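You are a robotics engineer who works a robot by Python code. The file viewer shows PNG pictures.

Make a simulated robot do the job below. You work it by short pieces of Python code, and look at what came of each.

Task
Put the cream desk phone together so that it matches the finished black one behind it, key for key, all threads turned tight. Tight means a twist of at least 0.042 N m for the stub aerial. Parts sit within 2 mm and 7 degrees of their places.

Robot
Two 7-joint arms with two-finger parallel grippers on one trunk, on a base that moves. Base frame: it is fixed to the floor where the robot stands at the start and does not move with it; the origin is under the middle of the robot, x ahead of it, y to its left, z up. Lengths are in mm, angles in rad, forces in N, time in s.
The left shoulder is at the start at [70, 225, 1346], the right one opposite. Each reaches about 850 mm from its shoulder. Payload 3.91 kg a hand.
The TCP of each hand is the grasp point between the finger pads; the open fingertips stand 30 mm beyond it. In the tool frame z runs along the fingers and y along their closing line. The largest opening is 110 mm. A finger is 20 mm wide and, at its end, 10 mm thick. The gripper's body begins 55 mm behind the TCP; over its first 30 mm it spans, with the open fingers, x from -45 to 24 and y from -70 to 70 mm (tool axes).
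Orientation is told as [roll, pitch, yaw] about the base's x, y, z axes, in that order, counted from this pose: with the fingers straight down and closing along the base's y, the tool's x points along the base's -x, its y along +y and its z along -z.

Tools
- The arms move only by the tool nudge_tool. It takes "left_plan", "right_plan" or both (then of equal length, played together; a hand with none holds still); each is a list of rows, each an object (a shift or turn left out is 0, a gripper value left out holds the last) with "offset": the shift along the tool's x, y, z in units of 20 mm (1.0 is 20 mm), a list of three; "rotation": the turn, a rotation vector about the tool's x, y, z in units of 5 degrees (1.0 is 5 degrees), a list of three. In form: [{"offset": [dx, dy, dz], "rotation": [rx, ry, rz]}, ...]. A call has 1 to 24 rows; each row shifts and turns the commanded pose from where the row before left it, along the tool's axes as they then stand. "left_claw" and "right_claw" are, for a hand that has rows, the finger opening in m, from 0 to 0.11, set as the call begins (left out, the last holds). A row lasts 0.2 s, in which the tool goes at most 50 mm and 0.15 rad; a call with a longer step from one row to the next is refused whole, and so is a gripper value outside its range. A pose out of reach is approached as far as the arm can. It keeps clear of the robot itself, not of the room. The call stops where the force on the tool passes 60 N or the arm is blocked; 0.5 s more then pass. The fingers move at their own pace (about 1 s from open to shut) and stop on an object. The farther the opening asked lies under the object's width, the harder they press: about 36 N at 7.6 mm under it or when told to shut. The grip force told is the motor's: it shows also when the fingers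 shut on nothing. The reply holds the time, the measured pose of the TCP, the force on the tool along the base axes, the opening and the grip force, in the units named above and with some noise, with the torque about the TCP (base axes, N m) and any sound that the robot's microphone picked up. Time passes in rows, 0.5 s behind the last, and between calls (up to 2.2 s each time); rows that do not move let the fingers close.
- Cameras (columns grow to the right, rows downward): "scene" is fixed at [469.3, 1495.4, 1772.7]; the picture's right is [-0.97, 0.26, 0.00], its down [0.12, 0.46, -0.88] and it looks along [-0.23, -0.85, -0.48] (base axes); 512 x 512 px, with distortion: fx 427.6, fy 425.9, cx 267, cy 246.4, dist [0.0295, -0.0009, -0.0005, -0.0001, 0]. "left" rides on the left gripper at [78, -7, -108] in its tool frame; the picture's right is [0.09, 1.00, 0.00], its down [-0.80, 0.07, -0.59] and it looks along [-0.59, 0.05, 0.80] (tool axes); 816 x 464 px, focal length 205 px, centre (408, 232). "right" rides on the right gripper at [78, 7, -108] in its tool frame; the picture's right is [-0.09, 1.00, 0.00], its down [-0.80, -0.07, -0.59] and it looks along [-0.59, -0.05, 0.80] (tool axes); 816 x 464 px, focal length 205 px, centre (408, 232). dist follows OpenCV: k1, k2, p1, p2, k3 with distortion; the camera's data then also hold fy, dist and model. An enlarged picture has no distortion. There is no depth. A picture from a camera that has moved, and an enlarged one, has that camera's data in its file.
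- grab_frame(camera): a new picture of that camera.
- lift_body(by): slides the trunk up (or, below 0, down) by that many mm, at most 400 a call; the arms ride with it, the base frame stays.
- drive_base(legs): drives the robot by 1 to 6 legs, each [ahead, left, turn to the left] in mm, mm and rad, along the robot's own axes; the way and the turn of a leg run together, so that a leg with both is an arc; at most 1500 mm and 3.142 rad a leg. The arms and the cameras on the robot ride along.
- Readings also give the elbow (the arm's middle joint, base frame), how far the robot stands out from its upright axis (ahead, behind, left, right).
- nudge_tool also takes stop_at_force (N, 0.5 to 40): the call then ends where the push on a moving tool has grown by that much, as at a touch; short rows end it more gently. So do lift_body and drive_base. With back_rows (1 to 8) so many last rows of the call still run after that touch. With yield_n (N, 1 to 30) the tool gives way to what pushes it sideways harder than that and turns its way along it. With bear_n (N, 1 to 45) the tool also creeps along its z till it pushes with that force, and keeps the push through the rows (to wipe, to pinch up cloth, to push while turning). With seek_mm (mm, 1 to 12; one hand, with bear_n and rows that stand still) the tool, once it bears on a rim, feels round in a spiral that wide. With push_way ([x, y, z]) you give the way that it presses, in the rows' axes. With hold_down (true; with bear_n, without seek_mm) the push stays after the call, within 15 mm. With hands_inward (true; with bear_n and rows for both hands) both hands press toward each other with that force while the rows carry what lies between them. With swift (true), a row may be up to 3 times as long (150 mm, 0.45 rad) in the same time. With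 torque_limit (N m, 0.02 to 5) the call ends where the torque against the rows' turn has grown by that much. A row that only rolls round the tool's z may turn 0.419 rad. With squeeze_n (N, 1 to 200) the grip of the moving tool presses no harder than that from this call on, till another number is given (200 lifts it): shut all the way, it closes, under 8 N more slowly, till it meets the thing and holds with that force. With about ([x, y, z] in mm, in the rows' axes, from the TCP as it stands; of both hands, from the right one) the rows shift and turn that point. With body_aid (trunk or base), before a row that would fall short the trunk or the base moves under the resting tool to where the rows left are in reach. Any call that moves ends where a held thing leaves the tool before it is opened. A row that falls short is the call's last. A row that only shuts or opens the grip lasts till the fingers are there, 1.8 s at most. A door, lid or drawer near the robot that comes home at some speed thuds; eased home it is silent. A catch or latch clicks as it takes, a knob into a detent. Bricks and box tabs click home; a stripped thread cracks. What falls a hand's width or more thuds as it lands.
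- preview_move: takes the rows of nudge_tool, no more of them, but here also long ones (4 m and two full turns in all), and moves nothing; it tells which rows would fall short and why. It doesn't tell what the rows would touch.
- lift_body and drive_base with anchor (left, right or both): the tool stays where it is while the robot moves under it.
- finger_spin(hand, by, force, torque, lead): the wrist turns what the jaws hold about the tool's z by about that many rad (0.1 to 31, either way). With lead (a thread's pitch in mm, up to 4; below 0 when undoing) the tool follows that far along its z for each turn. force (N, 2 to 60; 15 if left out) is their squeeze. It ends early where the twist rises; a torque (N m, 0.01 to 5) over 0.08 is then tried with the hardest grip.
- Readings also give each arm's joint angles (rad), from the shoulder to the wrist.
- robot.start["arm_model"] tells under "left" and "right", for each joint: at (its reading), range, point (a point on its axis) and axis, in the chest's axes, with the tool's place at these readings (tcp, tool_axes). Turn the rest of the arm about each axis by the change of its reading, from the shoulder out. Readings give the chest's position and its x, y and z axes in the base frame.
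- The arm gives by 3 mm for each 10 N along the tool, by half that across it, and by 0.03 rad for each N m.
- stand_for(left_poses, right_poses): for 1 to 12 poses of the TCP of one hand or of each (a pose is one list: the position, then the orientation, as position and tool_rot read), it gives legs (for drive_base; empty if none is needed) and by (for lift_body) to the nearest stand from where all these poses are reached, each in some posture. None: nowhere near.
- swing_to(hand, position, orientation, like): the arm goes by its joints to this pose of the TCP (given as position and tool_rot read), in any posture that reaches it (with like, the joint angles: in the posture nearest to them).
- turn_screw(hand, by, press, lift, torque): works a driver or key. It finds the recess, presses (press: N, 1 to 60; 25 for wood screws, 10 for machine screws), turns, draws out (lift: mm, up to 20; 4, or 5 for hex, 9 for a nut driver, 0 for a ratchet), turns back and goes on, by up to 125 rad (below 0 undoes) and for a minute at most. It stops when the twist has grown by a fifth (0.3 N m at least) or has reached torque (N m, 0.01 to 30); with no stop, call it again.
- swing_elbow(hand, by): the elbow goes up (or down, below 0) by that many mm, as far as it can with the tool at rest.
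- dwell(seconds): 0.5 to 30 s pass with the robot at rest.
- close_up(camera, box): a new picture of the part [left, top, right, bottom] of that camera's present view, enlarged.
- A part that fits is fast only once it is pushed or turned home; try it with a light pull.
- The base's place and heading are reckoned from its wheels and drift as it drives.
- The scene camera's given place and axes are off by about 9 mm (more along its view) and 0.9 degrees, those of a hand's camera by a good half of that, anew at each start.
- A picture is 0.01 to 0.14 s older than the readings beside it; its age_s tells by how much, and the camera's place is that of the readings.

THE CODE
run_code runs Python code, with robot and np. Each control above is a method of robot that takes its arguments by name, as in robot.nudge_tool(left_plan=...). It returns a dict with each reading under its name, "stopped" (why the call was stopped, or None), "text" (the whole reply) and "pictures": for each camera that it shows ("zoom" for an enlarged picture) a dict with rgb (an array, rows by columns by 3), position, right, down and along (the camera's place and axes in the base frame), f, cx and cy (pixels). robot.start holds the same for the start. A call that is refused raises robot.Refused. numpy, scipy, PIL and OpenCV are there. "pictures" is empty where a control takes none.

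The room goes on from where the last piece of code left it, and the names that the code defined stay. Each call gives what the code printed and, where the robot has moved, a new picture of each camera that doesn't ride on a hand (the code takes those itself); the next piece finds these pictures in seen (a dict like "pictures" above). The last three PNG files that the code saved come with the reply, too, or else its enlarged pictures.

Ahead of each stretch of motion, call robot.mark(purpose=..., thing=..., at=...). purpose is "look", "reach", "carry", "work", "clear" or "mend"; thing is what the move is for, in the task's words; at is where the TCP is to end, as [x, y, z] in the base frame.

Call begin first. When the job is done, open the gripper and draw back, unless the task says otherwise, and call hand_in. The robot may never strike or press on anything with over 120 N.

Request:
begin()

```text
The code runs in /workdir/runs/start0.
t: 0.0
left_position: [442.6, -1.5, 1007.1]
left_tool_rot: [0.001, 0.001, 0.0]
left_force: [0.5, 0.1, 0.3]
left_torque: [-0.01, 0.0, -0.01]
left_width: 109.7
left_finger_force: 0.1
left_joint angles: [0.239, -0.124, -0.548, 1.745, 0.049, -2.011, 0.517]
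left_elbow: [154.8, 178.1, 1063.3]
right_position: [410.5, -458.4, 1027.6]
right_tool_rot: [0.0, 0.001, 0.0]
right_force: [-0.2, 0.6, -0.4]
right_torque: [0.03, -0.02, 0.0]
right_width: 110.0
right_finger_force: 0.0
right_joint angles: [-0.686, 1.901, 0.302, 1.775, -1.119, 0.166, 1.974]
right_elbow: [151.9, -506.9, 1413.9]
trunk travel left (down, up): [-841.0, 99.0]
robot x, y, heading: [1.8, -0.9, 0.001]
stands out: [494.0, 265.0, 283.0, 581.0]
chest position: [4.4, -2.3, 1345.3]
chest axes: [[1.0, 0.0, -0.0033], [0.0, 1.0, 0.0022], [0.0033, -0.0022, 1.0]]
at 0 s; pictures: scene
```

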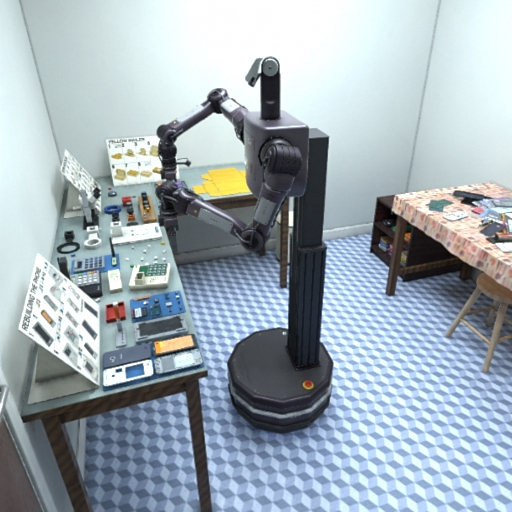

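```python
from PIL import Image
import json
print(robot.start.keys())
print(robot.start['arm_model'])
def save(p,name): Image.fromarray(np.asarray(p['rgb']).astype(np.uint8)).save(name)
r=robot.close_up(camera='scene',box=[50,200,200,350]); print(r['text']); save(r['pictures']['zoom'],'a.png')
L=robot.grab_frame(camera='left'); print(L['text']); save(L['pictures']['left'],'b.png')
R=robot.grab_frame(camera='right'); save(R['pictures']['right'],'c.png')
print({k:v for k,v in L['pictures']['left'].items() if k!='rgb'})
```

```text
dict_keys(['stopped', 'text', 't', 'left_position', 'left_tool_rot', 'left_force', 'left_torque', 'left_width', 'left_finger_force', 'left_joint angles', 'left_elbow', 'right_position', 'right_tool_rot', 'right_force', 'right_torque', 'right_width', 'right_finger_force', 'right_joint angles', 'right_elbow', 'trunk travel left (down, up)', 'robot x, y, heading', 'stands out', 'chest position', 'chest axes', 'pictures', 'arm_model'])
{'left': {'at': [0.23859, -0.12374, -0.54856, 1.74463, 0.04887, -2.0101, 0.51662], 'range': [[-1.15192, 2.96706], [-0.40143, 2.56563], [-2.56563, 2.56563], [0.03491, 2.51327], [-1.46608, 1.46608], [-2.00713, 2.00713], [-3.00197, 3.00197]], 'point': [[65.6, 158.0, 0.1], [65.6, 228.0, -0.1], [87.0, 216.7, -86.8], [153.2, 180.0, -283.7], [377.1, 36.8, -179.0], [436.0, 3.4, -146.7], [436.3, 3.2, -201.7]], 'axis': [[0.0, -1.0, 0.0022], [0.9709, 0.0005, 0.2395], [-0.2377, 0.1256, 0.9632], [-0.5316, -0.8467, -0.0207], [-0.3748, 0.2132, 0.9023], [-0.4939, -0.8695, 0.0003], [-0.0055, 0.0035, 1.0]], 'slides': [False, False, False, False, False, False, False], 'tcp': [437.0, 2.7, -336.6], 'tool_axes': [[-1.0, 0.0, -0.0055], [0.0, 1.0, -0.0035], [0.0055, -0.0035, -1.0]]}, 'right': {'at': [-0.68591, 1.90014, 0.30212, 1.77552, -1.11841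, 0.16493, 1.97467], 'range': [[-1.15192, 2.96706], [-0.40143, 2.56563], [-2.56563, 2.56563], [0.03491, 2.51327], [-1.46608, 1.46608], [-2.00713, 2.00713], [-3.00197, 3.00197]], 'point': [[65.6, -152.0, 0.8], [65.6, -222.0, 0.9], [83.9, -307.1, 23.7], [145.2, -503.8, 69.1], [397.3, -440.5, -49.3], [402.6, -452.1, -123.2], [402.9, -452.3, -178.2]], 'axis': [[0.0, -1.0, 0.0022], [-0.7759, 0.0014, 0.6309], [0.204, -0.9457, 0.253], [0.339, 0.3107, 0.888], [0.3865, -0.9066, 0.1697], [0.9196, 0.3927, 0.0037], [0.0056, -0.0036, -1.0]], 'slides': [False, False, False, False, False, False, False], 'tcp': [403.7, -452.8, -313.2], 'tool_axes': [[-1.0, 0.0004, -0.0056], [0.0004, 1.0, -0.0036], [0.0056, -0.0036, -1.0]]}}
3.41 times; it has an f, cx and cy of its own
taken
{'position': array([ 367.1,   -9.1, 1113.8]), 'right': array([-8.770e-02,  9.961e-01,  1.000e-04]), 'down': array([0.8025, 0.0706, 0.5924]), 'along': array([ 0.5901,  0.052 , -0.8057]), 'f': 204.8, 'cx': 408.0, 'cy': 232.0, 'age_s': 0.046}
at 0 s; pictures: a.png, b.png, c.png
```

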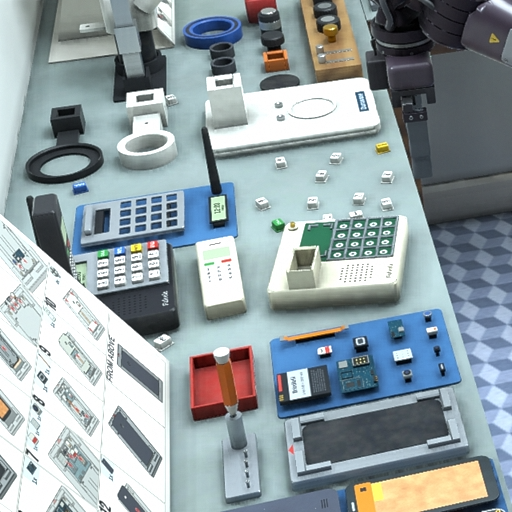

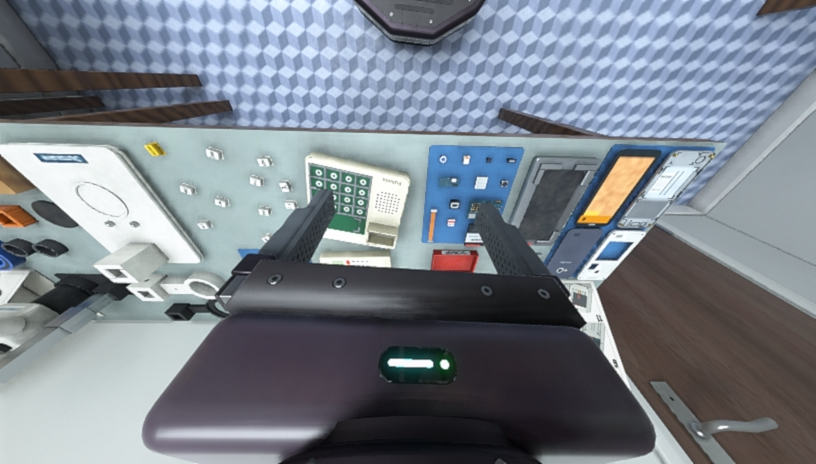

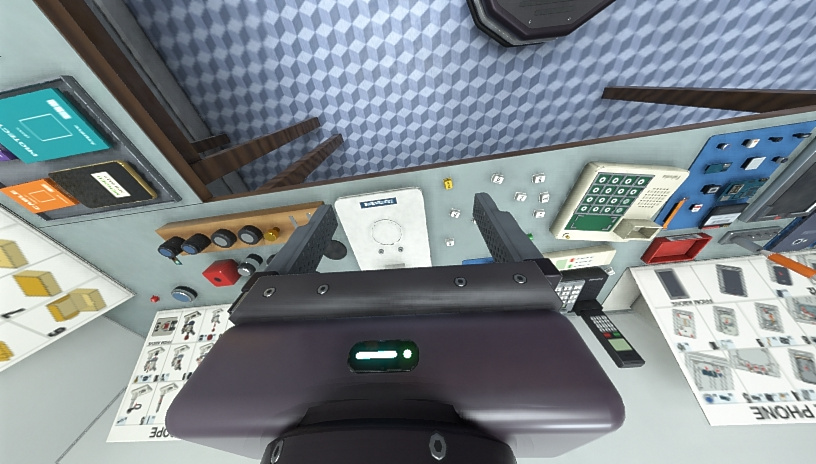

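```python
def zoom(cam,box,name=None,rot=False):
    r=robot.close_up(camera=cam,box=list(box)); p=r['pictures']['zoom']
    if name:
        im=np.asarray(p['rgb']).astype(np.uint8)
        if rot: im=im[::-1,::-1]
        Image.fromarray(im).save(name)
    return p
s1=zoom('scene',[55,245,135,325],'a.png')
s2=zoom('scene',[105,225,185,305],'b.png')
l1=zoom('left',[130,120,430,290],'c.png',True)
print(l1['rgb'].shape, s1['rgb'].shape)
```

```text
(464, 816, 3) (512, 512, 3)
at 0 s; pictures: a.png, b.png, c.png
```

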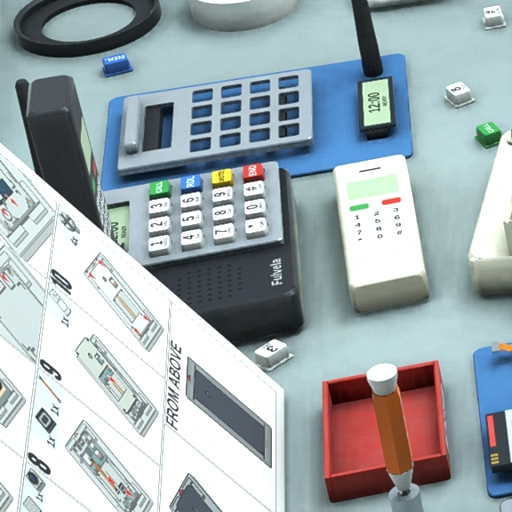

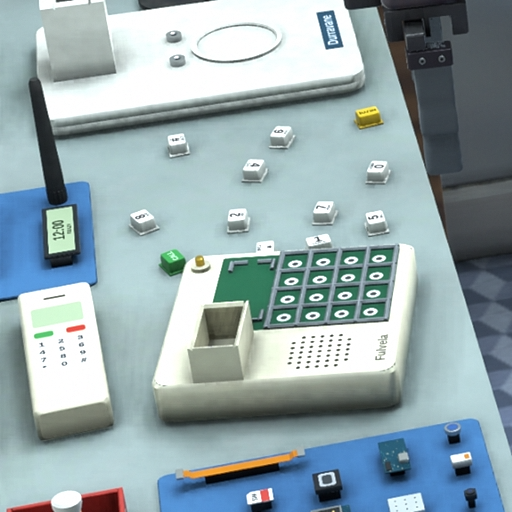

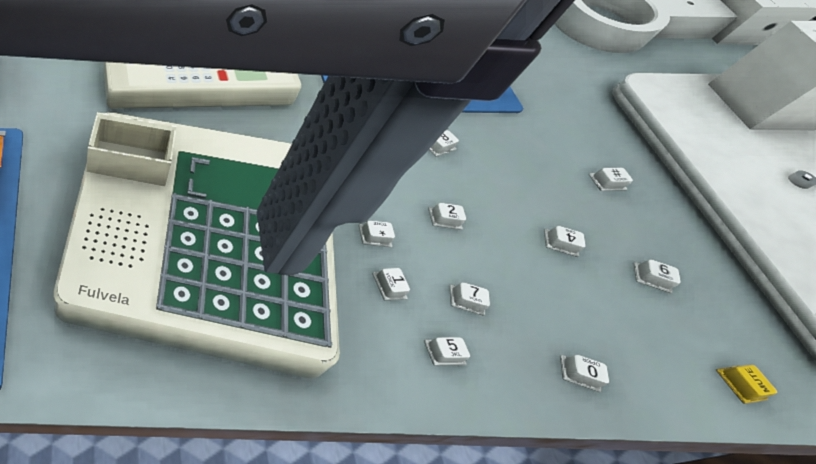

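```python
s1=zoom('scene',[60,252,110,302],'a.png')
r1=zoom('right',[430,140,700,380],'b.png',True)
r2=zoom('right',[530,260,666,380],'c.png',True)
for p in (s1,r1,r2): print(p['rgb'].shape,{k:v for k,v in p.items() if k!='rgb'})
```

```text
(512, 512, 3) {'position': array([ 469.3, 1495.4, 1772.7]), 'right': array([-0.9663,  0.2573,  0.    ]), 'down': array([ 0.1235,  0.464 , -0.8772]), 'along': array([-0.2257, -0.8477, -0.4802]), 'f': 4375.6, 'cx': 2107.7, 'cy': -57.3, 'age_s': 0.041}
(464, 816, 3) {'position': array([ 333.4, -450.3, 1135.6]), 'right': array([0.0881, 0.9961, 0.0015]), 'down': array([ 0.8018, -0.0718,  0.5932]), 'along': array([ 0.591 , -0.0511, -0.805 ]), 'f': 395.9, 'cx': 104.5, 'cy': 177.9, 'age_s': 0.025}
(464, 816, 3) {'position': array([ 333.4, -450.3, 1135.6]), 'right': array([0.0881, 0.9961, 0.0015]), 'down': array([ 0.8018, -0.0718,  0.5932]), 'along': array([ 0.591 , -0.0511, -0.805 ]), 'f': 791.9, 'cx': -326.7, 'cy': -108.3, 'age_s': 0.025}
at 0 s; pictures: a.png, b.png, c.png
```

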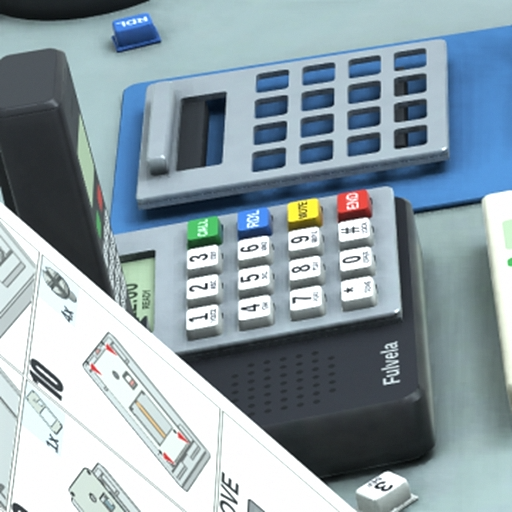

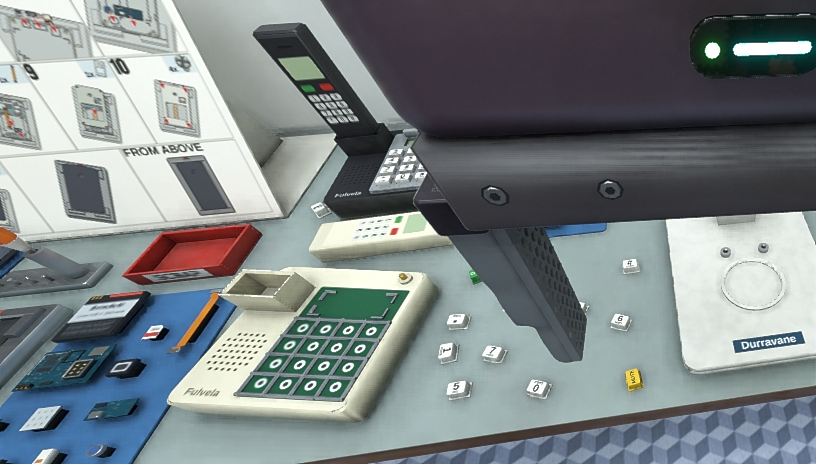

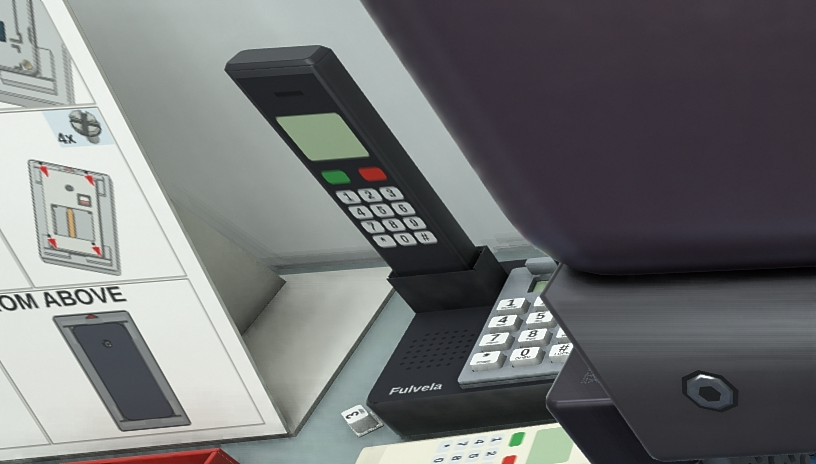

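```python
s1=zoom('scene',[50,185,130,265],'a.png')
s2=zoom('scene',[110,170,190,250],'b.png')
s3=zoom('scene',[90,290,190,390],'c.png')
```

```text
at 0 s; pictures: a.png, b.png, c.png
```

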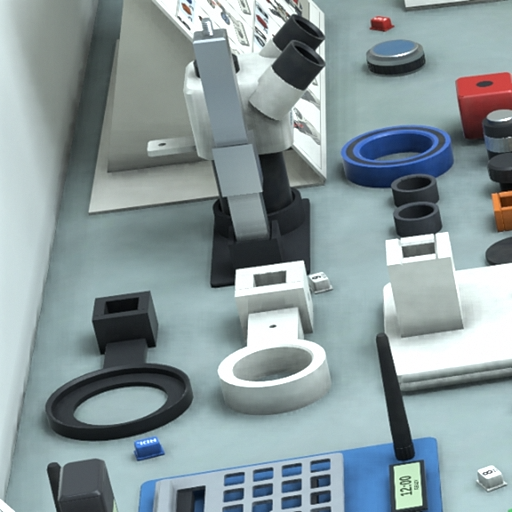

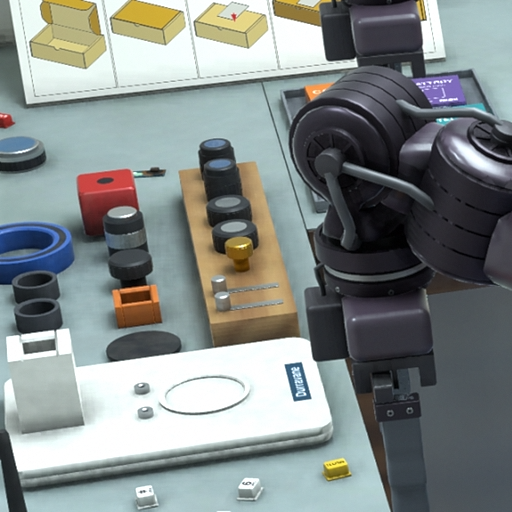

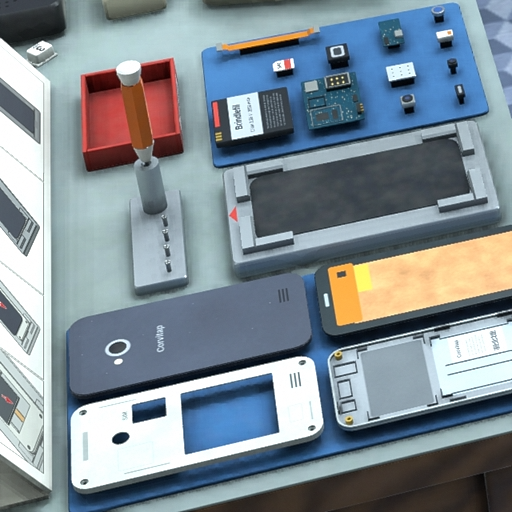

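```python
import cv2, pickle
from scipy.spatial.transform import Rotation as Rot
np.set_printoptions(precision=2,suppress=True,linewidth=160)
def ray(p,u,v):
    d=np.array(p['along'])+np.array(p['right'])*(u-p['cx'])/p['f']+np.array(p['down'])*(v-p['cy'])/p.get('fy',p['f'])
    return np.array(p['position'],float),d/np.linalg.norm(d)
def onz(p,u,v,z):
    o,d=ray(p,u,v); return o+d*(z-o[2])/d[2]
def tri(rs):
    A=np.zeros((3,3));b=np.zeros(3)
    for o,d in rs:
        M=np.eye(3)-np.outer(d,d);A+=M;b+=M@o
    x=np.linalg.solve(A,b)
    return x,[round(float(np.linalg.norm(np.cross(x-o,d))),1) for o,d in rs]
def unrot(u,v,W=816,H=464): return W-1-u,H-1-v
l1=zoom('left',[130,120,430,290]); r1=zoom('right',[430,140,700,380]); sb=zoom('scene',[105,225,185,305])
pts={'5':((450,346),(459,388),(375,219)),'0':((591,371),(538,385),(378,168)),'MUTE':((750,380),(633,377),(369,113)),'7':((474,294),(494,351),(324,209)),'#':((615,175),(630,264),(177,141)),'6':((661,271),(620,319),(281,133))}
for k,(a,b,c) in pts.items():
    print(k,tri([ray(l1,*unrot(*a)),ray(r1,*unrot(*b))]),tri([ray(l1,*unrot(*a)),ray(r1,*unrot(*b)),ray(sb,*c)]))
print(robot.start['pictures']['scene'].keys())
```

```text
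5 (array([ 493.23, -229.92,  783.49]), [1.2, 1.2]) (array([ 490.65, -231.36,  790.61]), [5.5, 2.6, 4.7])
0 (array([ 486.34, -303.91,  786.65]), [3.0, 3.0]) (array([ 484.39, -304.51,  792.26]), [5.5, 3.0, 3.9])
MUTE (array([ 487.88, -390.82,  786.38]), [1.8, 1.8]) (array([ 485.92, -390.63,  792.77]), [5.4, 1.6, 4.5])
7 (array([ 527.67, -254.44,  785.16]), [1.8, 1.8]) (array([ 524.97, -255.42,  791.19]), [5.0, 2.4, 4.0])
# (array([ 626.33, -383.83,  787.24]), [0.5, 0.5]) (array([ 624.66, -384.  ,  791.98]), [4.0, 1.3, 4.6])
6 (array([ 552.42, -376.04,  787.54]), [1.4, 1.4]) (array([ 550.49, -376.07,  792.8 ]), [4.6, 1.0, 4.1])
dict_keys(['position', 'right', 'down', 'along', 'f', 'cx', 'cy', 'fy', 'dist', 'model', 'age_s', 'rgb'])
at 0 s; pictures: 014_zoom.png, 015_zoom.png, 016_zoom.png
```

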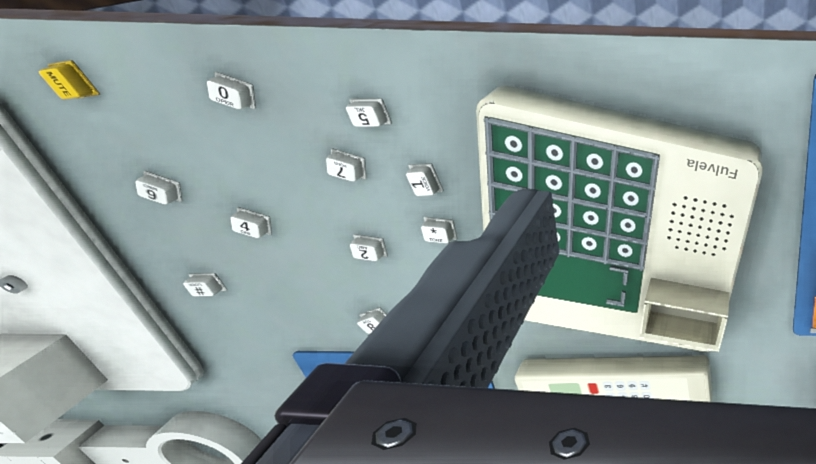

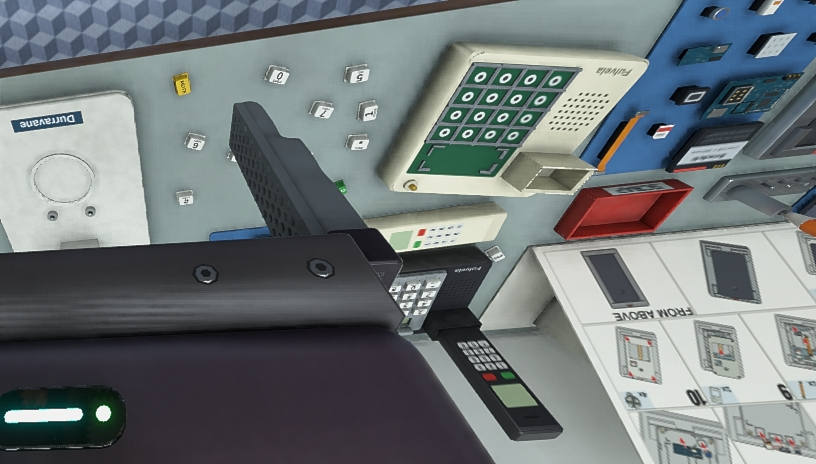

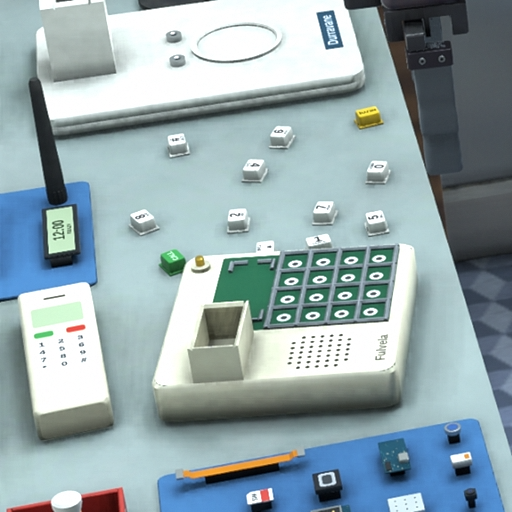

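```python
def proj(p,P):
    P=np.asarray(P,float); d=P-np.array(p['position'])
    z=d@np.array(p['along'])
    return np.stack([p['cx']+p['f']*(d@np.array(p['right']))/z, p['cy']+p.get('fy',p['f'])*(d@np.array(p['down']))/z],-1)
def ortho(p,xr,yr,z,s,grid=50,name=None):
    # up = +x, left=+y
    H=int((xr[1]-xr[0])*s);W=int((yr[1]-yr[0])*s)
    X=xr[1]-(np.arange(H))/s;Y=yr[1]-(np.arange(W))/s
    P=np.stack([np.repeat(X[:,None],W,1),np.repeat(Y[None],H,0),np.full((H,W),z)],-1)
    uv=proj(p,P).astype(np.float32)
    im=cv2.remap(np.ascontiguousarray(np.asarray(p['rgb']).astype(np.uint8)),uv[...,0]-0.5,uv[...,1]-0.5,cv2.INTER_CUBIC)
    if grid:
        for x in np.arange(np.ceil(xr[0]/grid)*grid,xr[1],grid):
            v=int(round((xr[1]-x)*s)); cv2.line(im,(0,v),(12,v),(255,0,0),1); cv2.putText(im,str(int(x)),(14,v+4),0,0.4,(255,0,0),1)
            for y in np.arange(np.ceil(yr[0]/grid)*grid,yr[1],grid):
                u=int(round((yr[1]-y)*s)); cv2.drawMarker(im,(u,v),(255,0,0),cv2.MARKER_CROSS,5,1)
        for y in np.arange(np.ceil(yr[0]/grid)*grid,yr[1],grid):
            u=int(round((yr[1]-y)*s)); cv2.putText(im,str(int(y)),(u-15,12),0,0.4,(255,0,0),1)
    if name: Image.fromarray(im).save(name)
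    return im
def mosaic(cam,boxes):
    return [zoom(cam,b) for b in boxes]
SC=mosaic('scene',[[x,y,x+85,y+85] for x in (30,110) for y in (165,245,325)])
def ortho_multi(ps,xr,yr,z,s,grid=50,name=None):
    out=None
    for p in ps:
        im=ortho(p,xr,yr,z,s,0)
        q=dict(p);q['rgb']=np.full(p['rgb'].shape,255,np.uint8)
        m=ortho(q,xr,yr,z,s,0)[...,0]>254
        m=cv2.erode(m.astype(np.uint8),np.ones((3,3)))>0
        if out is None: out=np.zeros_like(im)
        out[m]=im[m]
    q=dict(position=np.array([xr[1],yr[1],z+1000.]),right=np.array([0,-1.,0]),down=np.array([-1.,0,0]),along=np.array([0,0,-1.]),f=1000*s,cx=0.5,cy=0.5,rgb=out)
    return ortho(q,xr,yr,z,s,grid,name)
ortho_multi(SC,(400,1100),(-1200,300),792,1.0,100,'a.png')
ortho_multi(SC,(430,1030),(-650,100),792,1.6,50,'b.png');
```

```text
at 0 s; pictures: a.png, b.png
```

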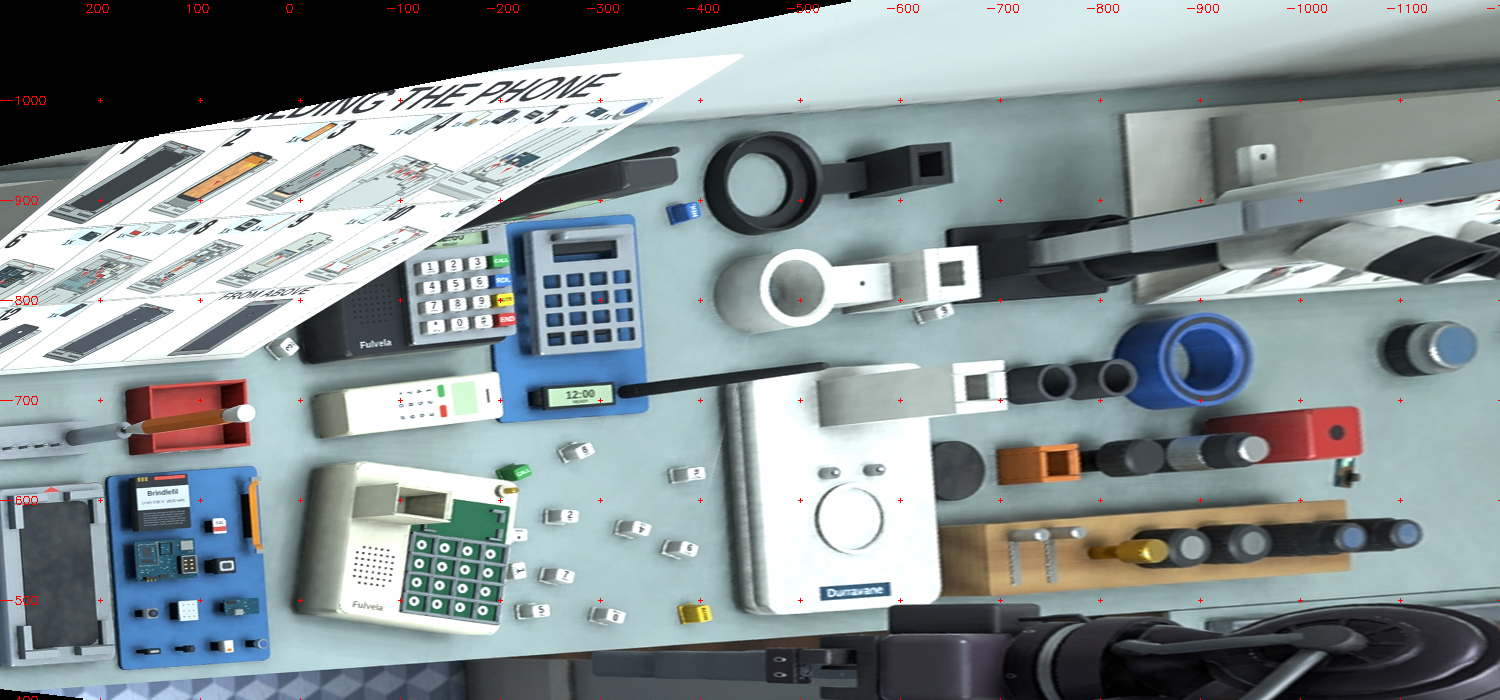

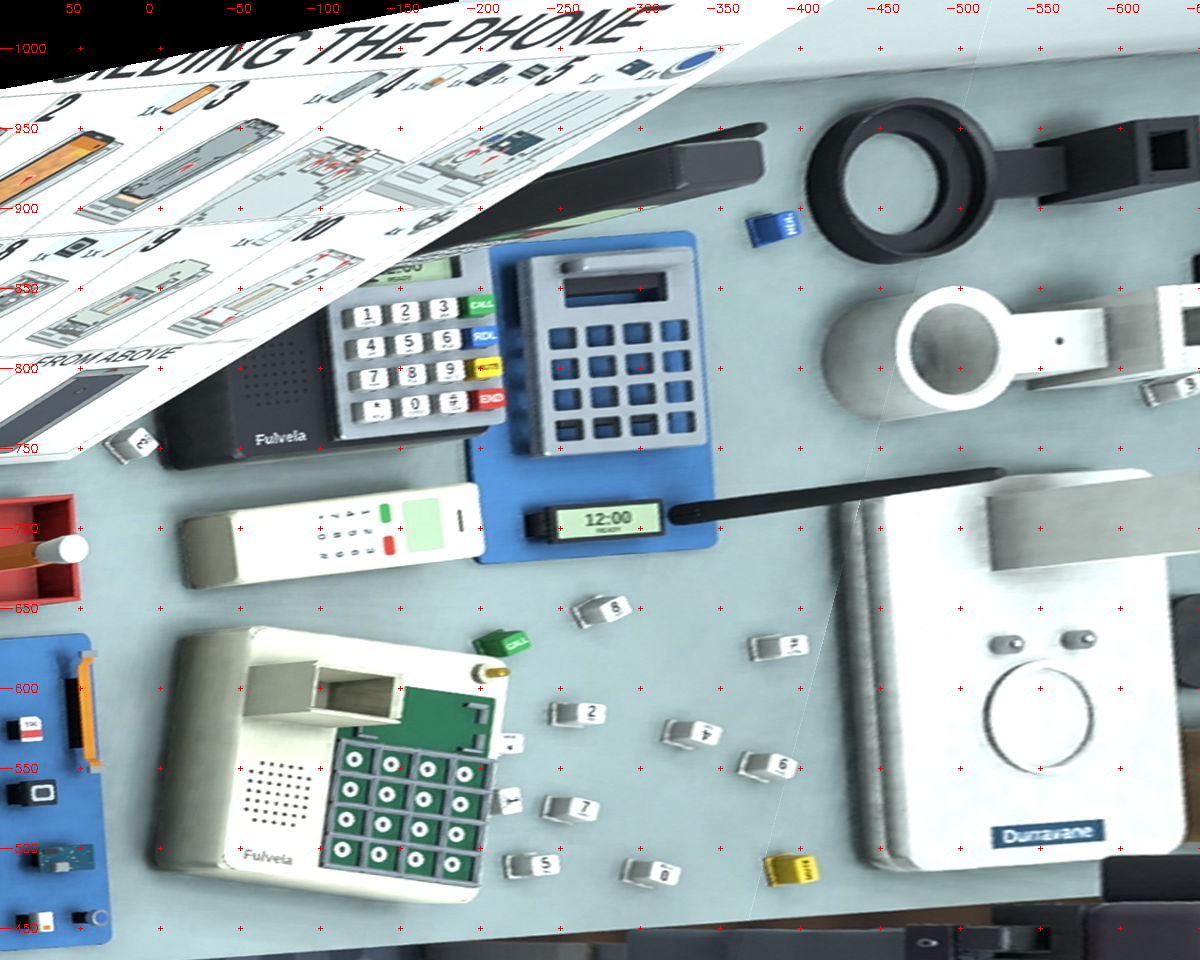

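```python
a=zoom('right',[100,270,210,332],'a.png',True)
b=zoom('scene',[95,175,125,205],'b.png')
c=zoom('left',[290,145,426,255],'c.png',True)
```

```text
at 0 s; pictures: a.png, b.png, c.png
```

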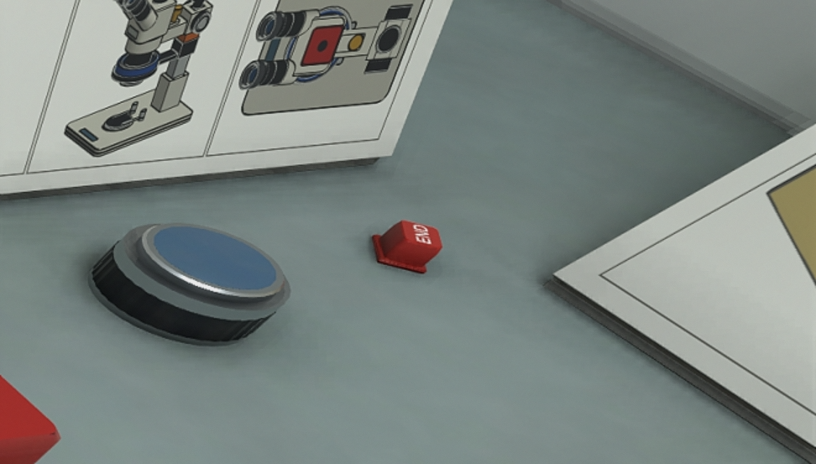

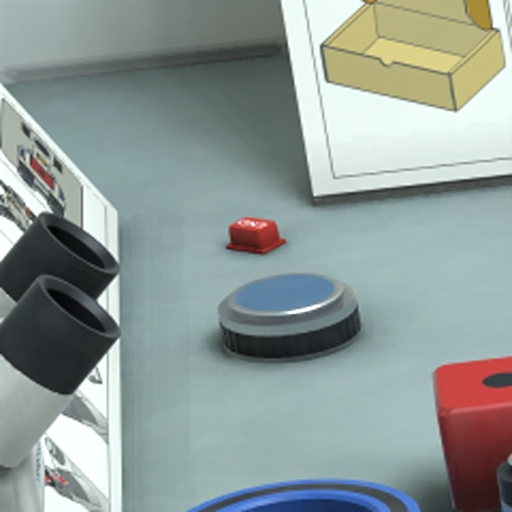

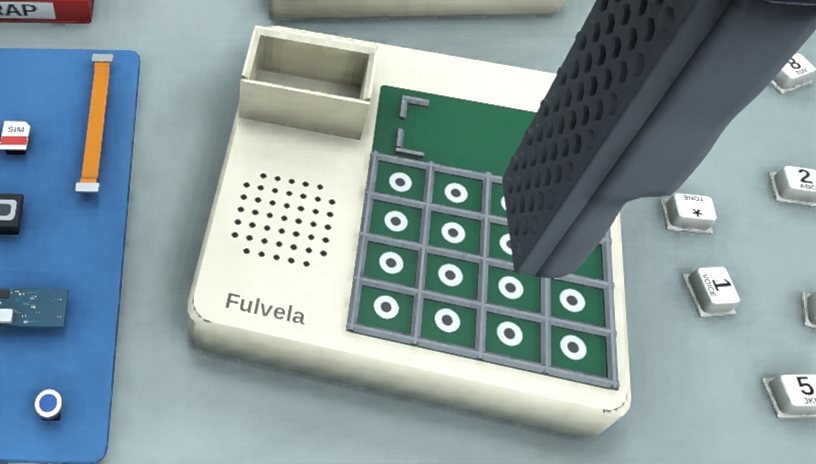

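```python
print('END',tri([ray(a,*unrot(423,234)),ray(b,253,222)]), onz(a,*unrot(423,234),787))
L0=mosaic('left',[[x,y,x+136,y+77] for x in (130,230,330) for y in (130,190)])
R0=mosaic('right',[[x,y,x+136,y+77] for x in (430,500,560) for y in (150,210,260)])
ortho_multi(L0,(450,650),(-420,0),787,3,50,'a.png')
ortho_multi(R0,(450,700),(-420,0),808,3,50,'b.png')
k=zoom('left',[240,150,304,220],'c.png',True)
```

```text
END (array([  766.29, -1209.65,   794.4 ]), [9.0, 9.0]) [  763.2  -1204.76   787.  ]
at 0 s; pictures: a.png, b.png, c.png
```

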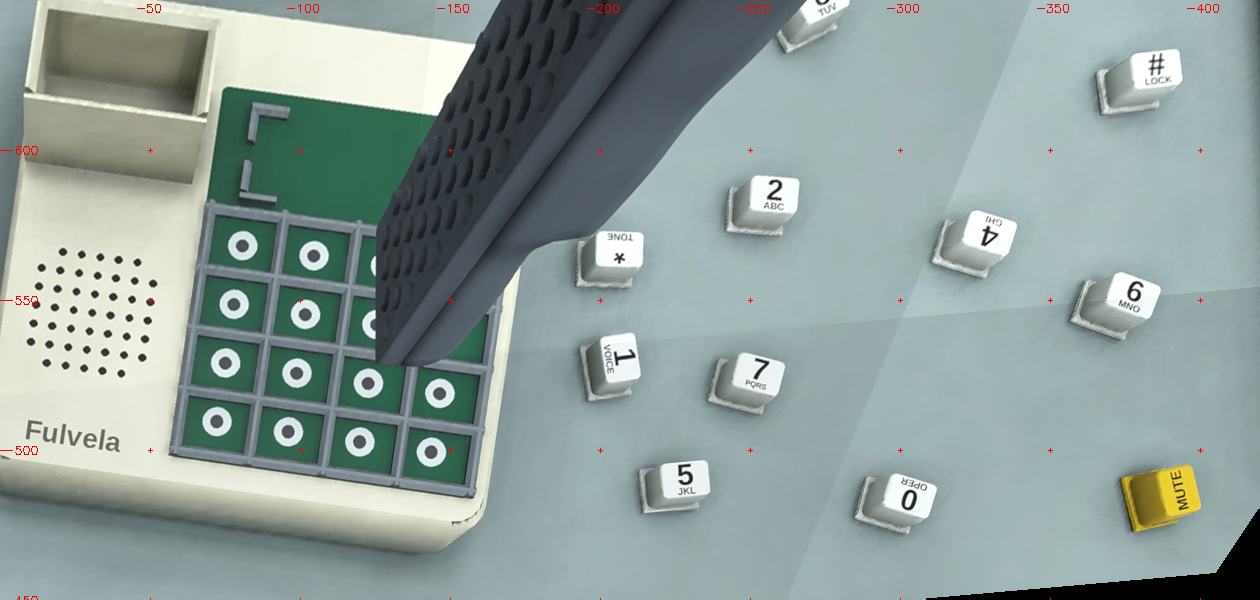

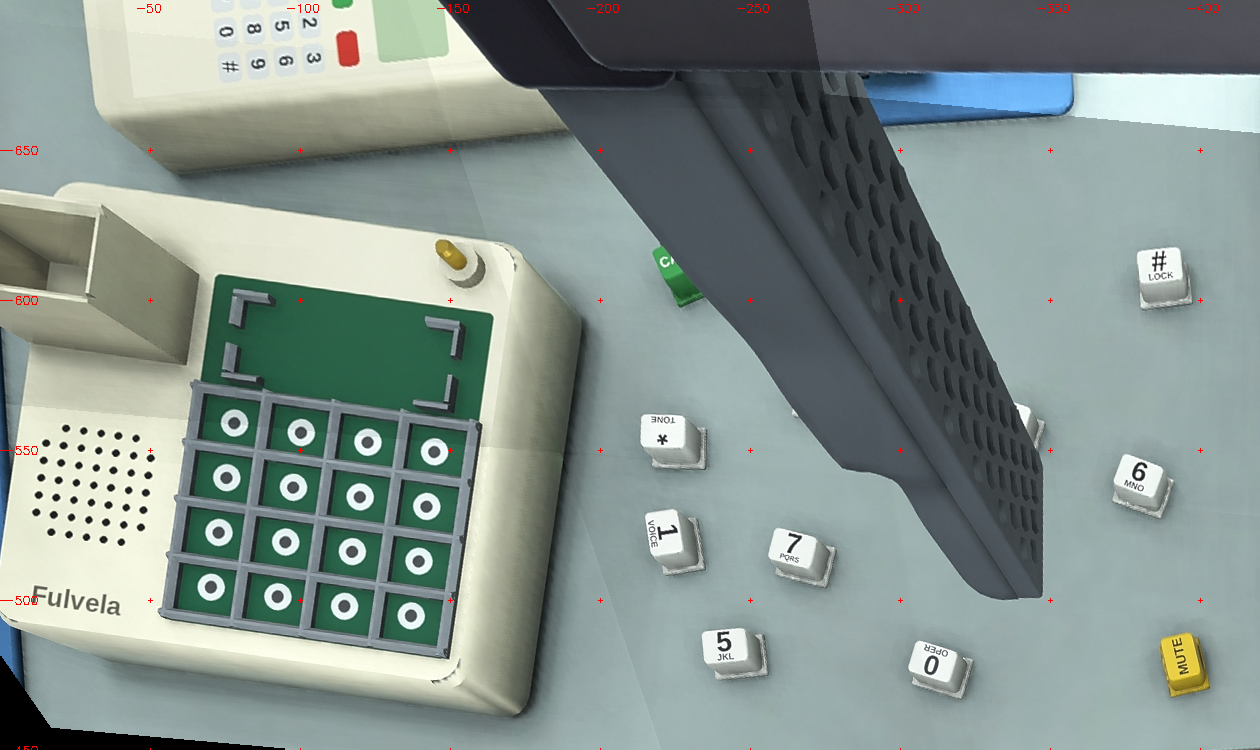

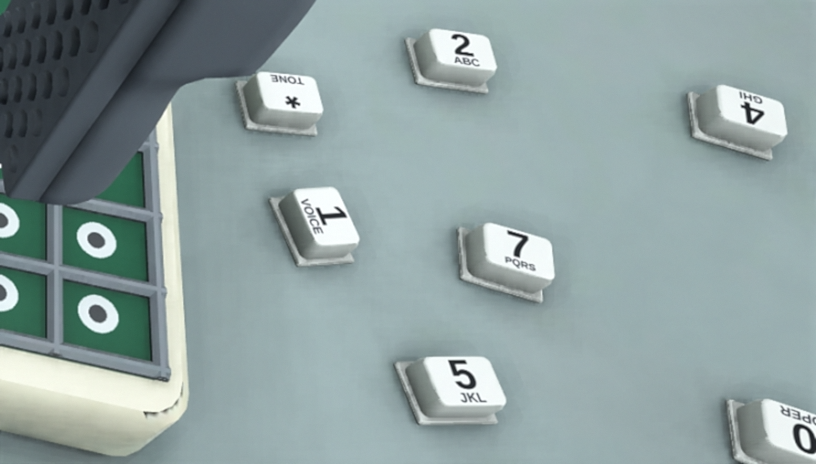

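```python
R0m=np.diag([-1.,1,-1])
def Rof(rpy): return Rot.from_euler('xyz',rpy).as_matrix()@R0m
def rpyof(R): return Rot.from_matrix(R@R0m).as_euler('xyz')
st=robot.start
def toolcam(p,pos,rpy):
    R=Rof(rpy); return dict(p,position=R.T@(p['position']-np.array(pos)),right=R.T@p['right'],down=R.T@p['down'],along=R.T@p['along'])
fa=zoom('right',[250,180,386,257]); fb=zoom('right',[430,175,566,252])
ims=[]
for p in (fa,fb):
    q=toolcam(p,st['right_position'],st['right_tool_rot'])
    print({k:np.round(q[k],4).tolist() for k in ('position','right','down','along')})
    im=p['rgb'].copy()
    for sx in(-10,10):
        for sy in(-65,-55,55,65):
            u,v=proj(q,[sx,sy,30]); cv2.drawMarker(im,(int(u),int(v)),(255,0,0),cv2.MARKER_CROSS,9,1)
    ims.append(im)
Image.fromarray(np.vstack(ims)).save('a.png')
Rf=R['pictures']['right']
print('corner',onz(Rf,210,197,777),onz(Rf,130,95,777),onz(Rf,60,0,777),'edge',onz(Rf,400,163,777),onz(Rf,780,112,777))
print('legs feet',onz(Rf,318,122,0),onz(Rf,338,139,0),onz(Rf,603,92,0))
zoom('scene',[130,30,400,440],'b.png');
print(R.keys())
```

```text
{'position': [77.208, 8.1, -107.9228], 'right': [-0.0881, 0.9961, -0.0016], 'down': [-0.8012, -0.0718, -0.594], 'along': [-0.5918, -0.0511, 0.8044]}
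{'position': [77.208, 8.1, -107.9228], 'right': [-0.0881, 0.9961, -0.0016], 'down': [-0.8012, -0.0718, -0.594], 'along': [-0.5918, -0.0511, 0.8044]}
corner [ 479.08 -846.04  777.  ] [ 314.05 -853.98  777.  ] [ 220.21 -853.21  777.  ] edge [ 446.67 -473.79  777.  ] [421.1  111.15 777.  ]
legs feet [ 456.26 -905.11    0.  ] [ 541.3  -829.53    0.  ] [452.47 438.6    0.  ]
dict_keys(['stopped', 'text', 'taken', 'pictures'])
at 0 s; pictures: a.png, b.png
```

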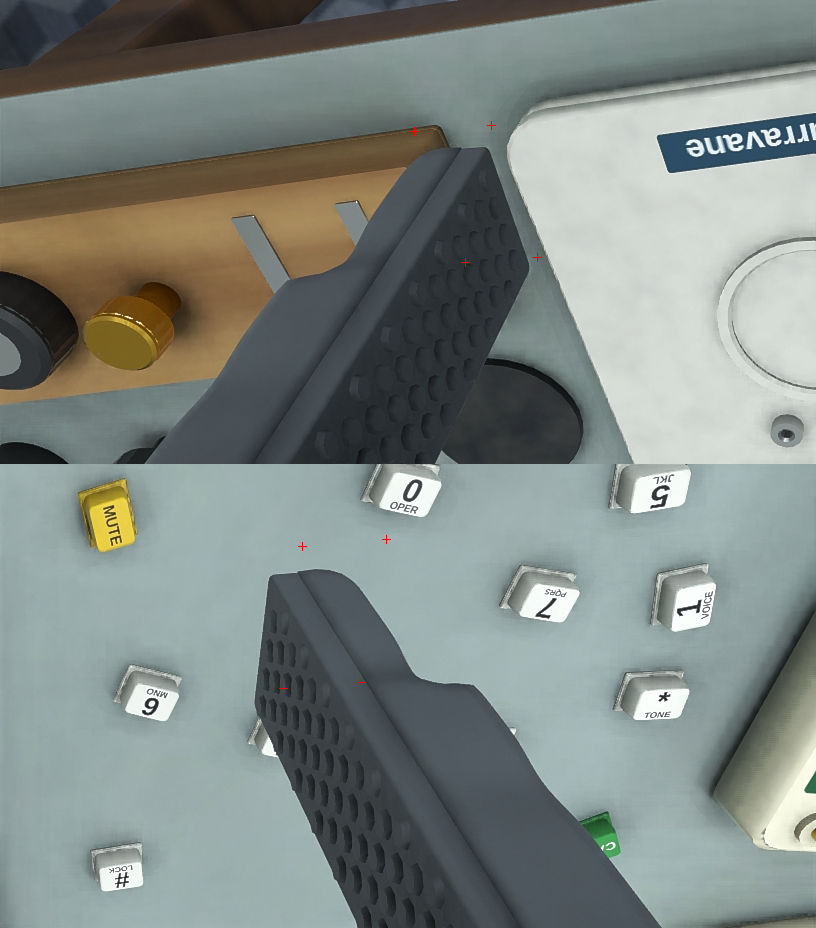

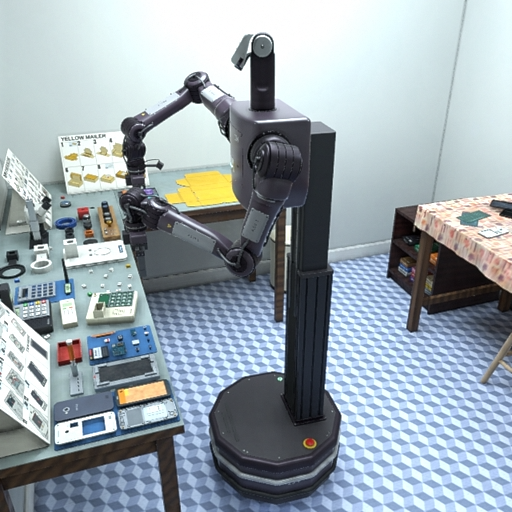

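```python
R1=mosaic('right',[[x,y,x+136,y+77] for x in (0,100,200) for y in (190,250,310)])
A=ortho_multi(R1,(550,950),(-1450,-950),780,1.6,50)
SC2=mosaic('scene',[[75,150,160,235]])
B=ortho_multi(SC2,(550,950),(-1450,-950),785,1.6,50)
Image.fromarray(np.hstack([A,B])).save('a.png')
z9=zoom('scene',[84,212,118,246],'b.png')
zoom('scene',[50,125,180,255],'c.png');
AM=robot.start['arm_model']
def fk(side,q):
    m=AM[side]; Rr=np.eye(3); t=np.zeros(3); pts=[]
    for i in range(7):
        p=np.array(m['point'][i]); a=np.array(m['axis'][i]); a=a/np.linalg.norm(a)
        pts.append(Rr@p+t)
        Ri=Rot.from_rotvec(a*(q[i]-m['at'][i])).as_matrix()
        t=t+Rr@(p-Ri@p); Rr=Rr@Ri
    return Rr@np.array(m['tcp'])+t, Rr@np.array(m['tool_axes']).T, np.array(pts)
print(fk('right',AM['right']['at']))
```

```text
(array([ 403.7, -452.8, -313.2]), array([[-1.  ,  0.  ,  0.01],
       [ 0.  ,  1.  , -0.  ],
       [-0.01, -0.  , -1.  ]]), array([[  65.6, -152. ,    0.8],
       [  65.6, -222. ,    0.9],
       [  83.9, -307.1,   23.7],
       [ 145.2, -503.8,   69.1],
       [ 397.3, -440.5,  -49.3],
       [ 402.6, -452.1, -123.2],
       [ 402.9, -452.3, -178.2]]))
at 0 s; pictures: a.png, b.png, c.png
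```

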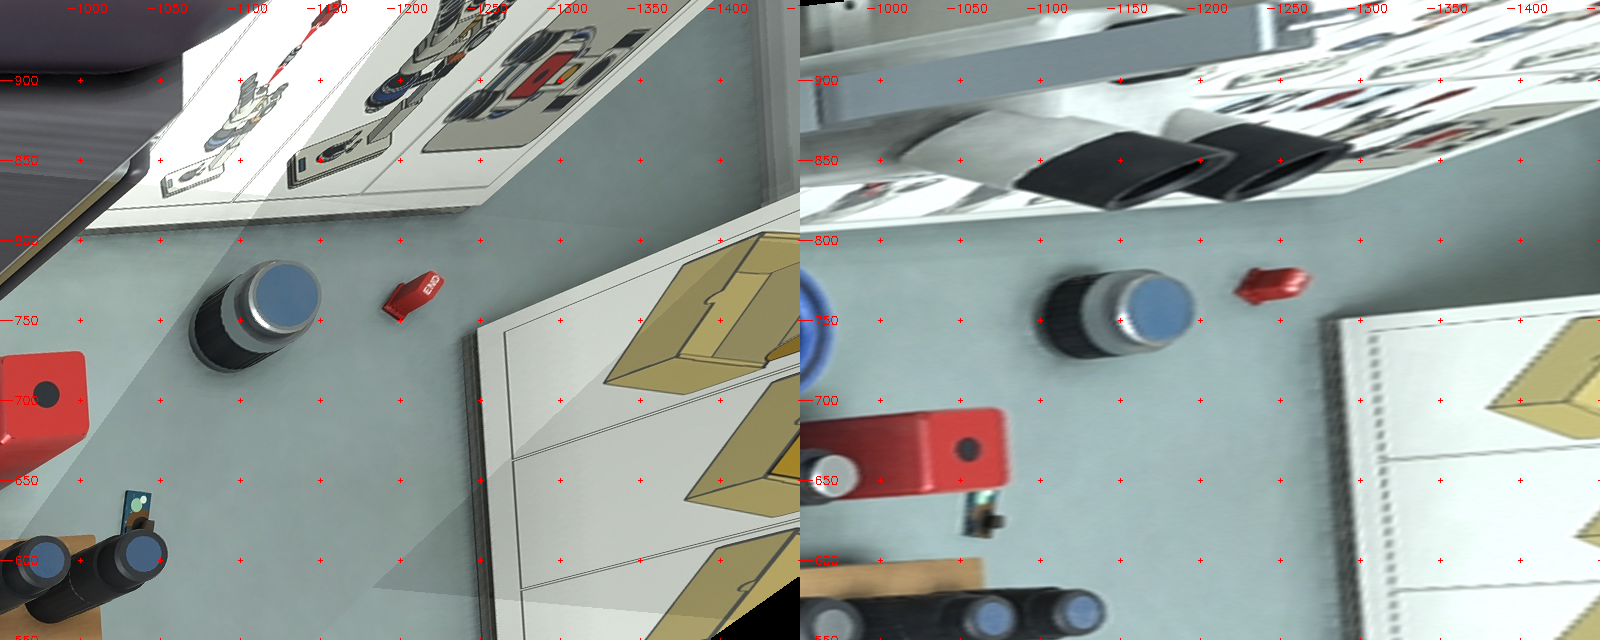

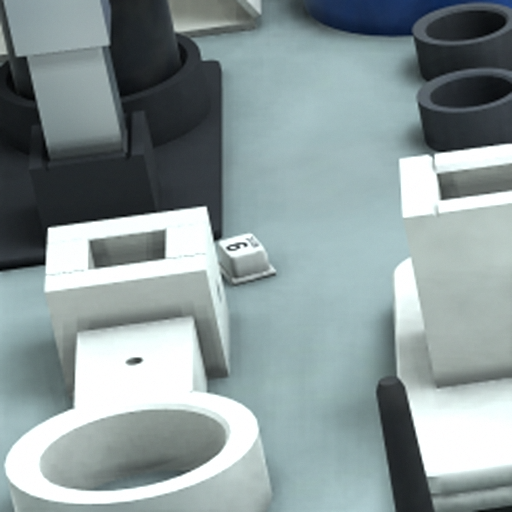

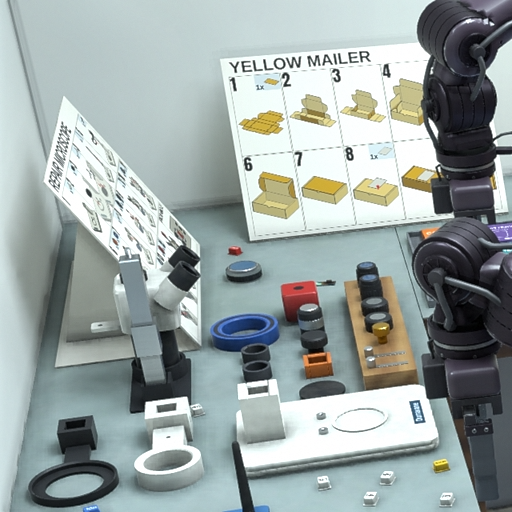

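```python
import time
from scipy.spatial.transform import Slerp
from scipy.interpolate import CubicSpline, PchipInterpolator
LOG=[]; last=robot.start
def Ryaw(deg): return Rof([0,0,np.radians(deg)])
CMD={h:(np.array(last[h+'_position'],float),Rof(last[h+'_tool_rot'])) for h in('left','right')}
def meas(h,r=None):
    r=r or last
    return np.array(r[h+'_position'],float),Rof(r[h+'_tool_rot'])
def rows_from(p0,R0,poses):
    rows=[]
    for p,Rn in poses:
        rows.append({'offset':(R0.T@(p-p0)/20).tolist(),'rotation':(Rot.from_matrix(R0.T@Rn).as_rotvec()/np.radians(5)).tolist()})
        p0,R0=p,Rn
    return rows
def line(p0,R0,p1,R1,n):
    rv=Rot.from_matrix(R0.T@R1).as_rotvec()
    return [(p0+(p1-p0)*s,R0@Rot.from_rotvec(rv*s).as_matrix()) for s in np.arange(1,n+1)/n]
def preview(h,pose_list):
    p0,R0=CMD[h]
    r=robot.preview_move(**{h+'_plan':rows_from(p0,R0,pose_list)})
    return r
off=np.array([220,-620,-130.])
r=preview('right',[(np.array([760,-1200,1028.])-[220,-620,0],Ryaw(53)),(np.array([760,-1200,812.])-off,Ryaw(53))]); print(r)
off=np.array([250,-150,-130.])
for nm,P,y in [('cell END',(505,-140,840),-8),('3',(752,20,812),40),('RDL',(890,-370,812),10),('9',(790,-612,812),20),('MUTE',(488,-391,812),100),('0',(486,-304,812),165),('5',(493,-230,812),3),('cell',(505,-140,840),-98),('cell',(505,-140,840),82),('cell',(505,-140,840),172)]:
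    r=preview('right',[(np.array(P)-off,Ryaw(y))]); print(nm,r['text'])
print(preview('left',[(np.array([280,300,1130.]),Ryaw(0))])['text'])
```

```text
{'stopped': None, 'text': 'right hand would fall short: row 2 (row 2: joint 1 at its end (1 is at the shoulder); short by 85.0 mm and 0.0 rad; another posture of the arm reaches the last pose; with body_aid the robot looks for a place from which the rows are in reach)', 'right hand would fall short': 'row 2 (row 2: joint 1 at its end (1 is at the shoulder); short by 85.0 mm and 0.0 rad; another posture of the arm reaches the last pose; with body_aid the robot looks for a place from which the rows are in reach)', 'pictures': {}}
cell END right hand would fall short: row 1 (row 1: joint 1, 7 at its end (1 is at the shoulder); short by 213.0 mm and 0.07 rad; another posture of the arm reaches the last pose; with body_aid the robot looks for a place from which the rows are in reach)
3 right hand would fall short: row 1 (row 1: joint 1, 2 at its end (1 is at the shoulder); short by 374.0 mm and 0.419 rad; no clear posture reaches the last pose from here; it does with the base 100.0 mm ahead and 0.0 to the left and the trunk moved by -150.0; with body_aid the robot looks for a place from which the rows are in reach)
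RDL right hand would fall short: row 1 (row 1: joint 1, 2 at its end (1 is at the shoulder); short by 155.0 mm and 0.07 rad; another posture of the arm reaches the last pose; with body_aid the robot looks for a place from which the rows are in reach)
9 right hand would fall short: row 1 (row 1: joint 1, 2 at its end (1 is at the shoulder); short by 24.0 mm and 0.052 rad; another posture of the arm reaches the last pose; with body_aid the robot looks for a place from which the rows are in reach)
MUTE every row is in reach
0 right hand would fall short: row 1 (row 1: joint 1, 2 at its end (1 is at the shoulder); short by 49.0 mm and 0.401 rad; another posture of the arm reaches the last pose; with body_aid the robot looks for a place from which the rows are in reach)
5 right hand would fall short: row 1 (row 1: joint 1, 2, 7 at its end (1 is at the shoulder); short by 113.0 mm and 0.017 rad; another posture of the arm reaches the last pose; with body_aid the robot looks for a place from which the rows are in reach)
cell right hand would fall short: row 1 (row 1: joint 1, 7 at its end (1 is at the shoulder); short by 331.0 mm and 1.134 rad; the last pose is in reach with the trunk moved by 50.0 mm; with body_aid the robot looks for a place from which the rows are in reach)
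cell right hand would fall short: row 1 (row 1: joint 1, 2 at its end (1 is at the shoulder); short by 176.0 mm and 0.506 rad; another posture of the arm reaches the last pose; with body_aid the robot looks for a place from which the rows are in reach)
cell right hand would fall short: row 1 (row 1: joint 1, 2 at its end (1 is at the shoulder); short by 176.0 mm and 1.047 rad; another posture of the arm reaches the last pose; with body_aid the robot looks for a place from which the rows are in reach)
left hand would fall short: row 1 (row 1: joint 6 at its end (1 is at the shoulder); short by 363.0 mm and 0.0 rad; the last pose is in reach with the trunk moved by 50.0 mm; with body_aid the robot looks for a place from which the rows are in reach)
at 0 s; pictures: scene
```

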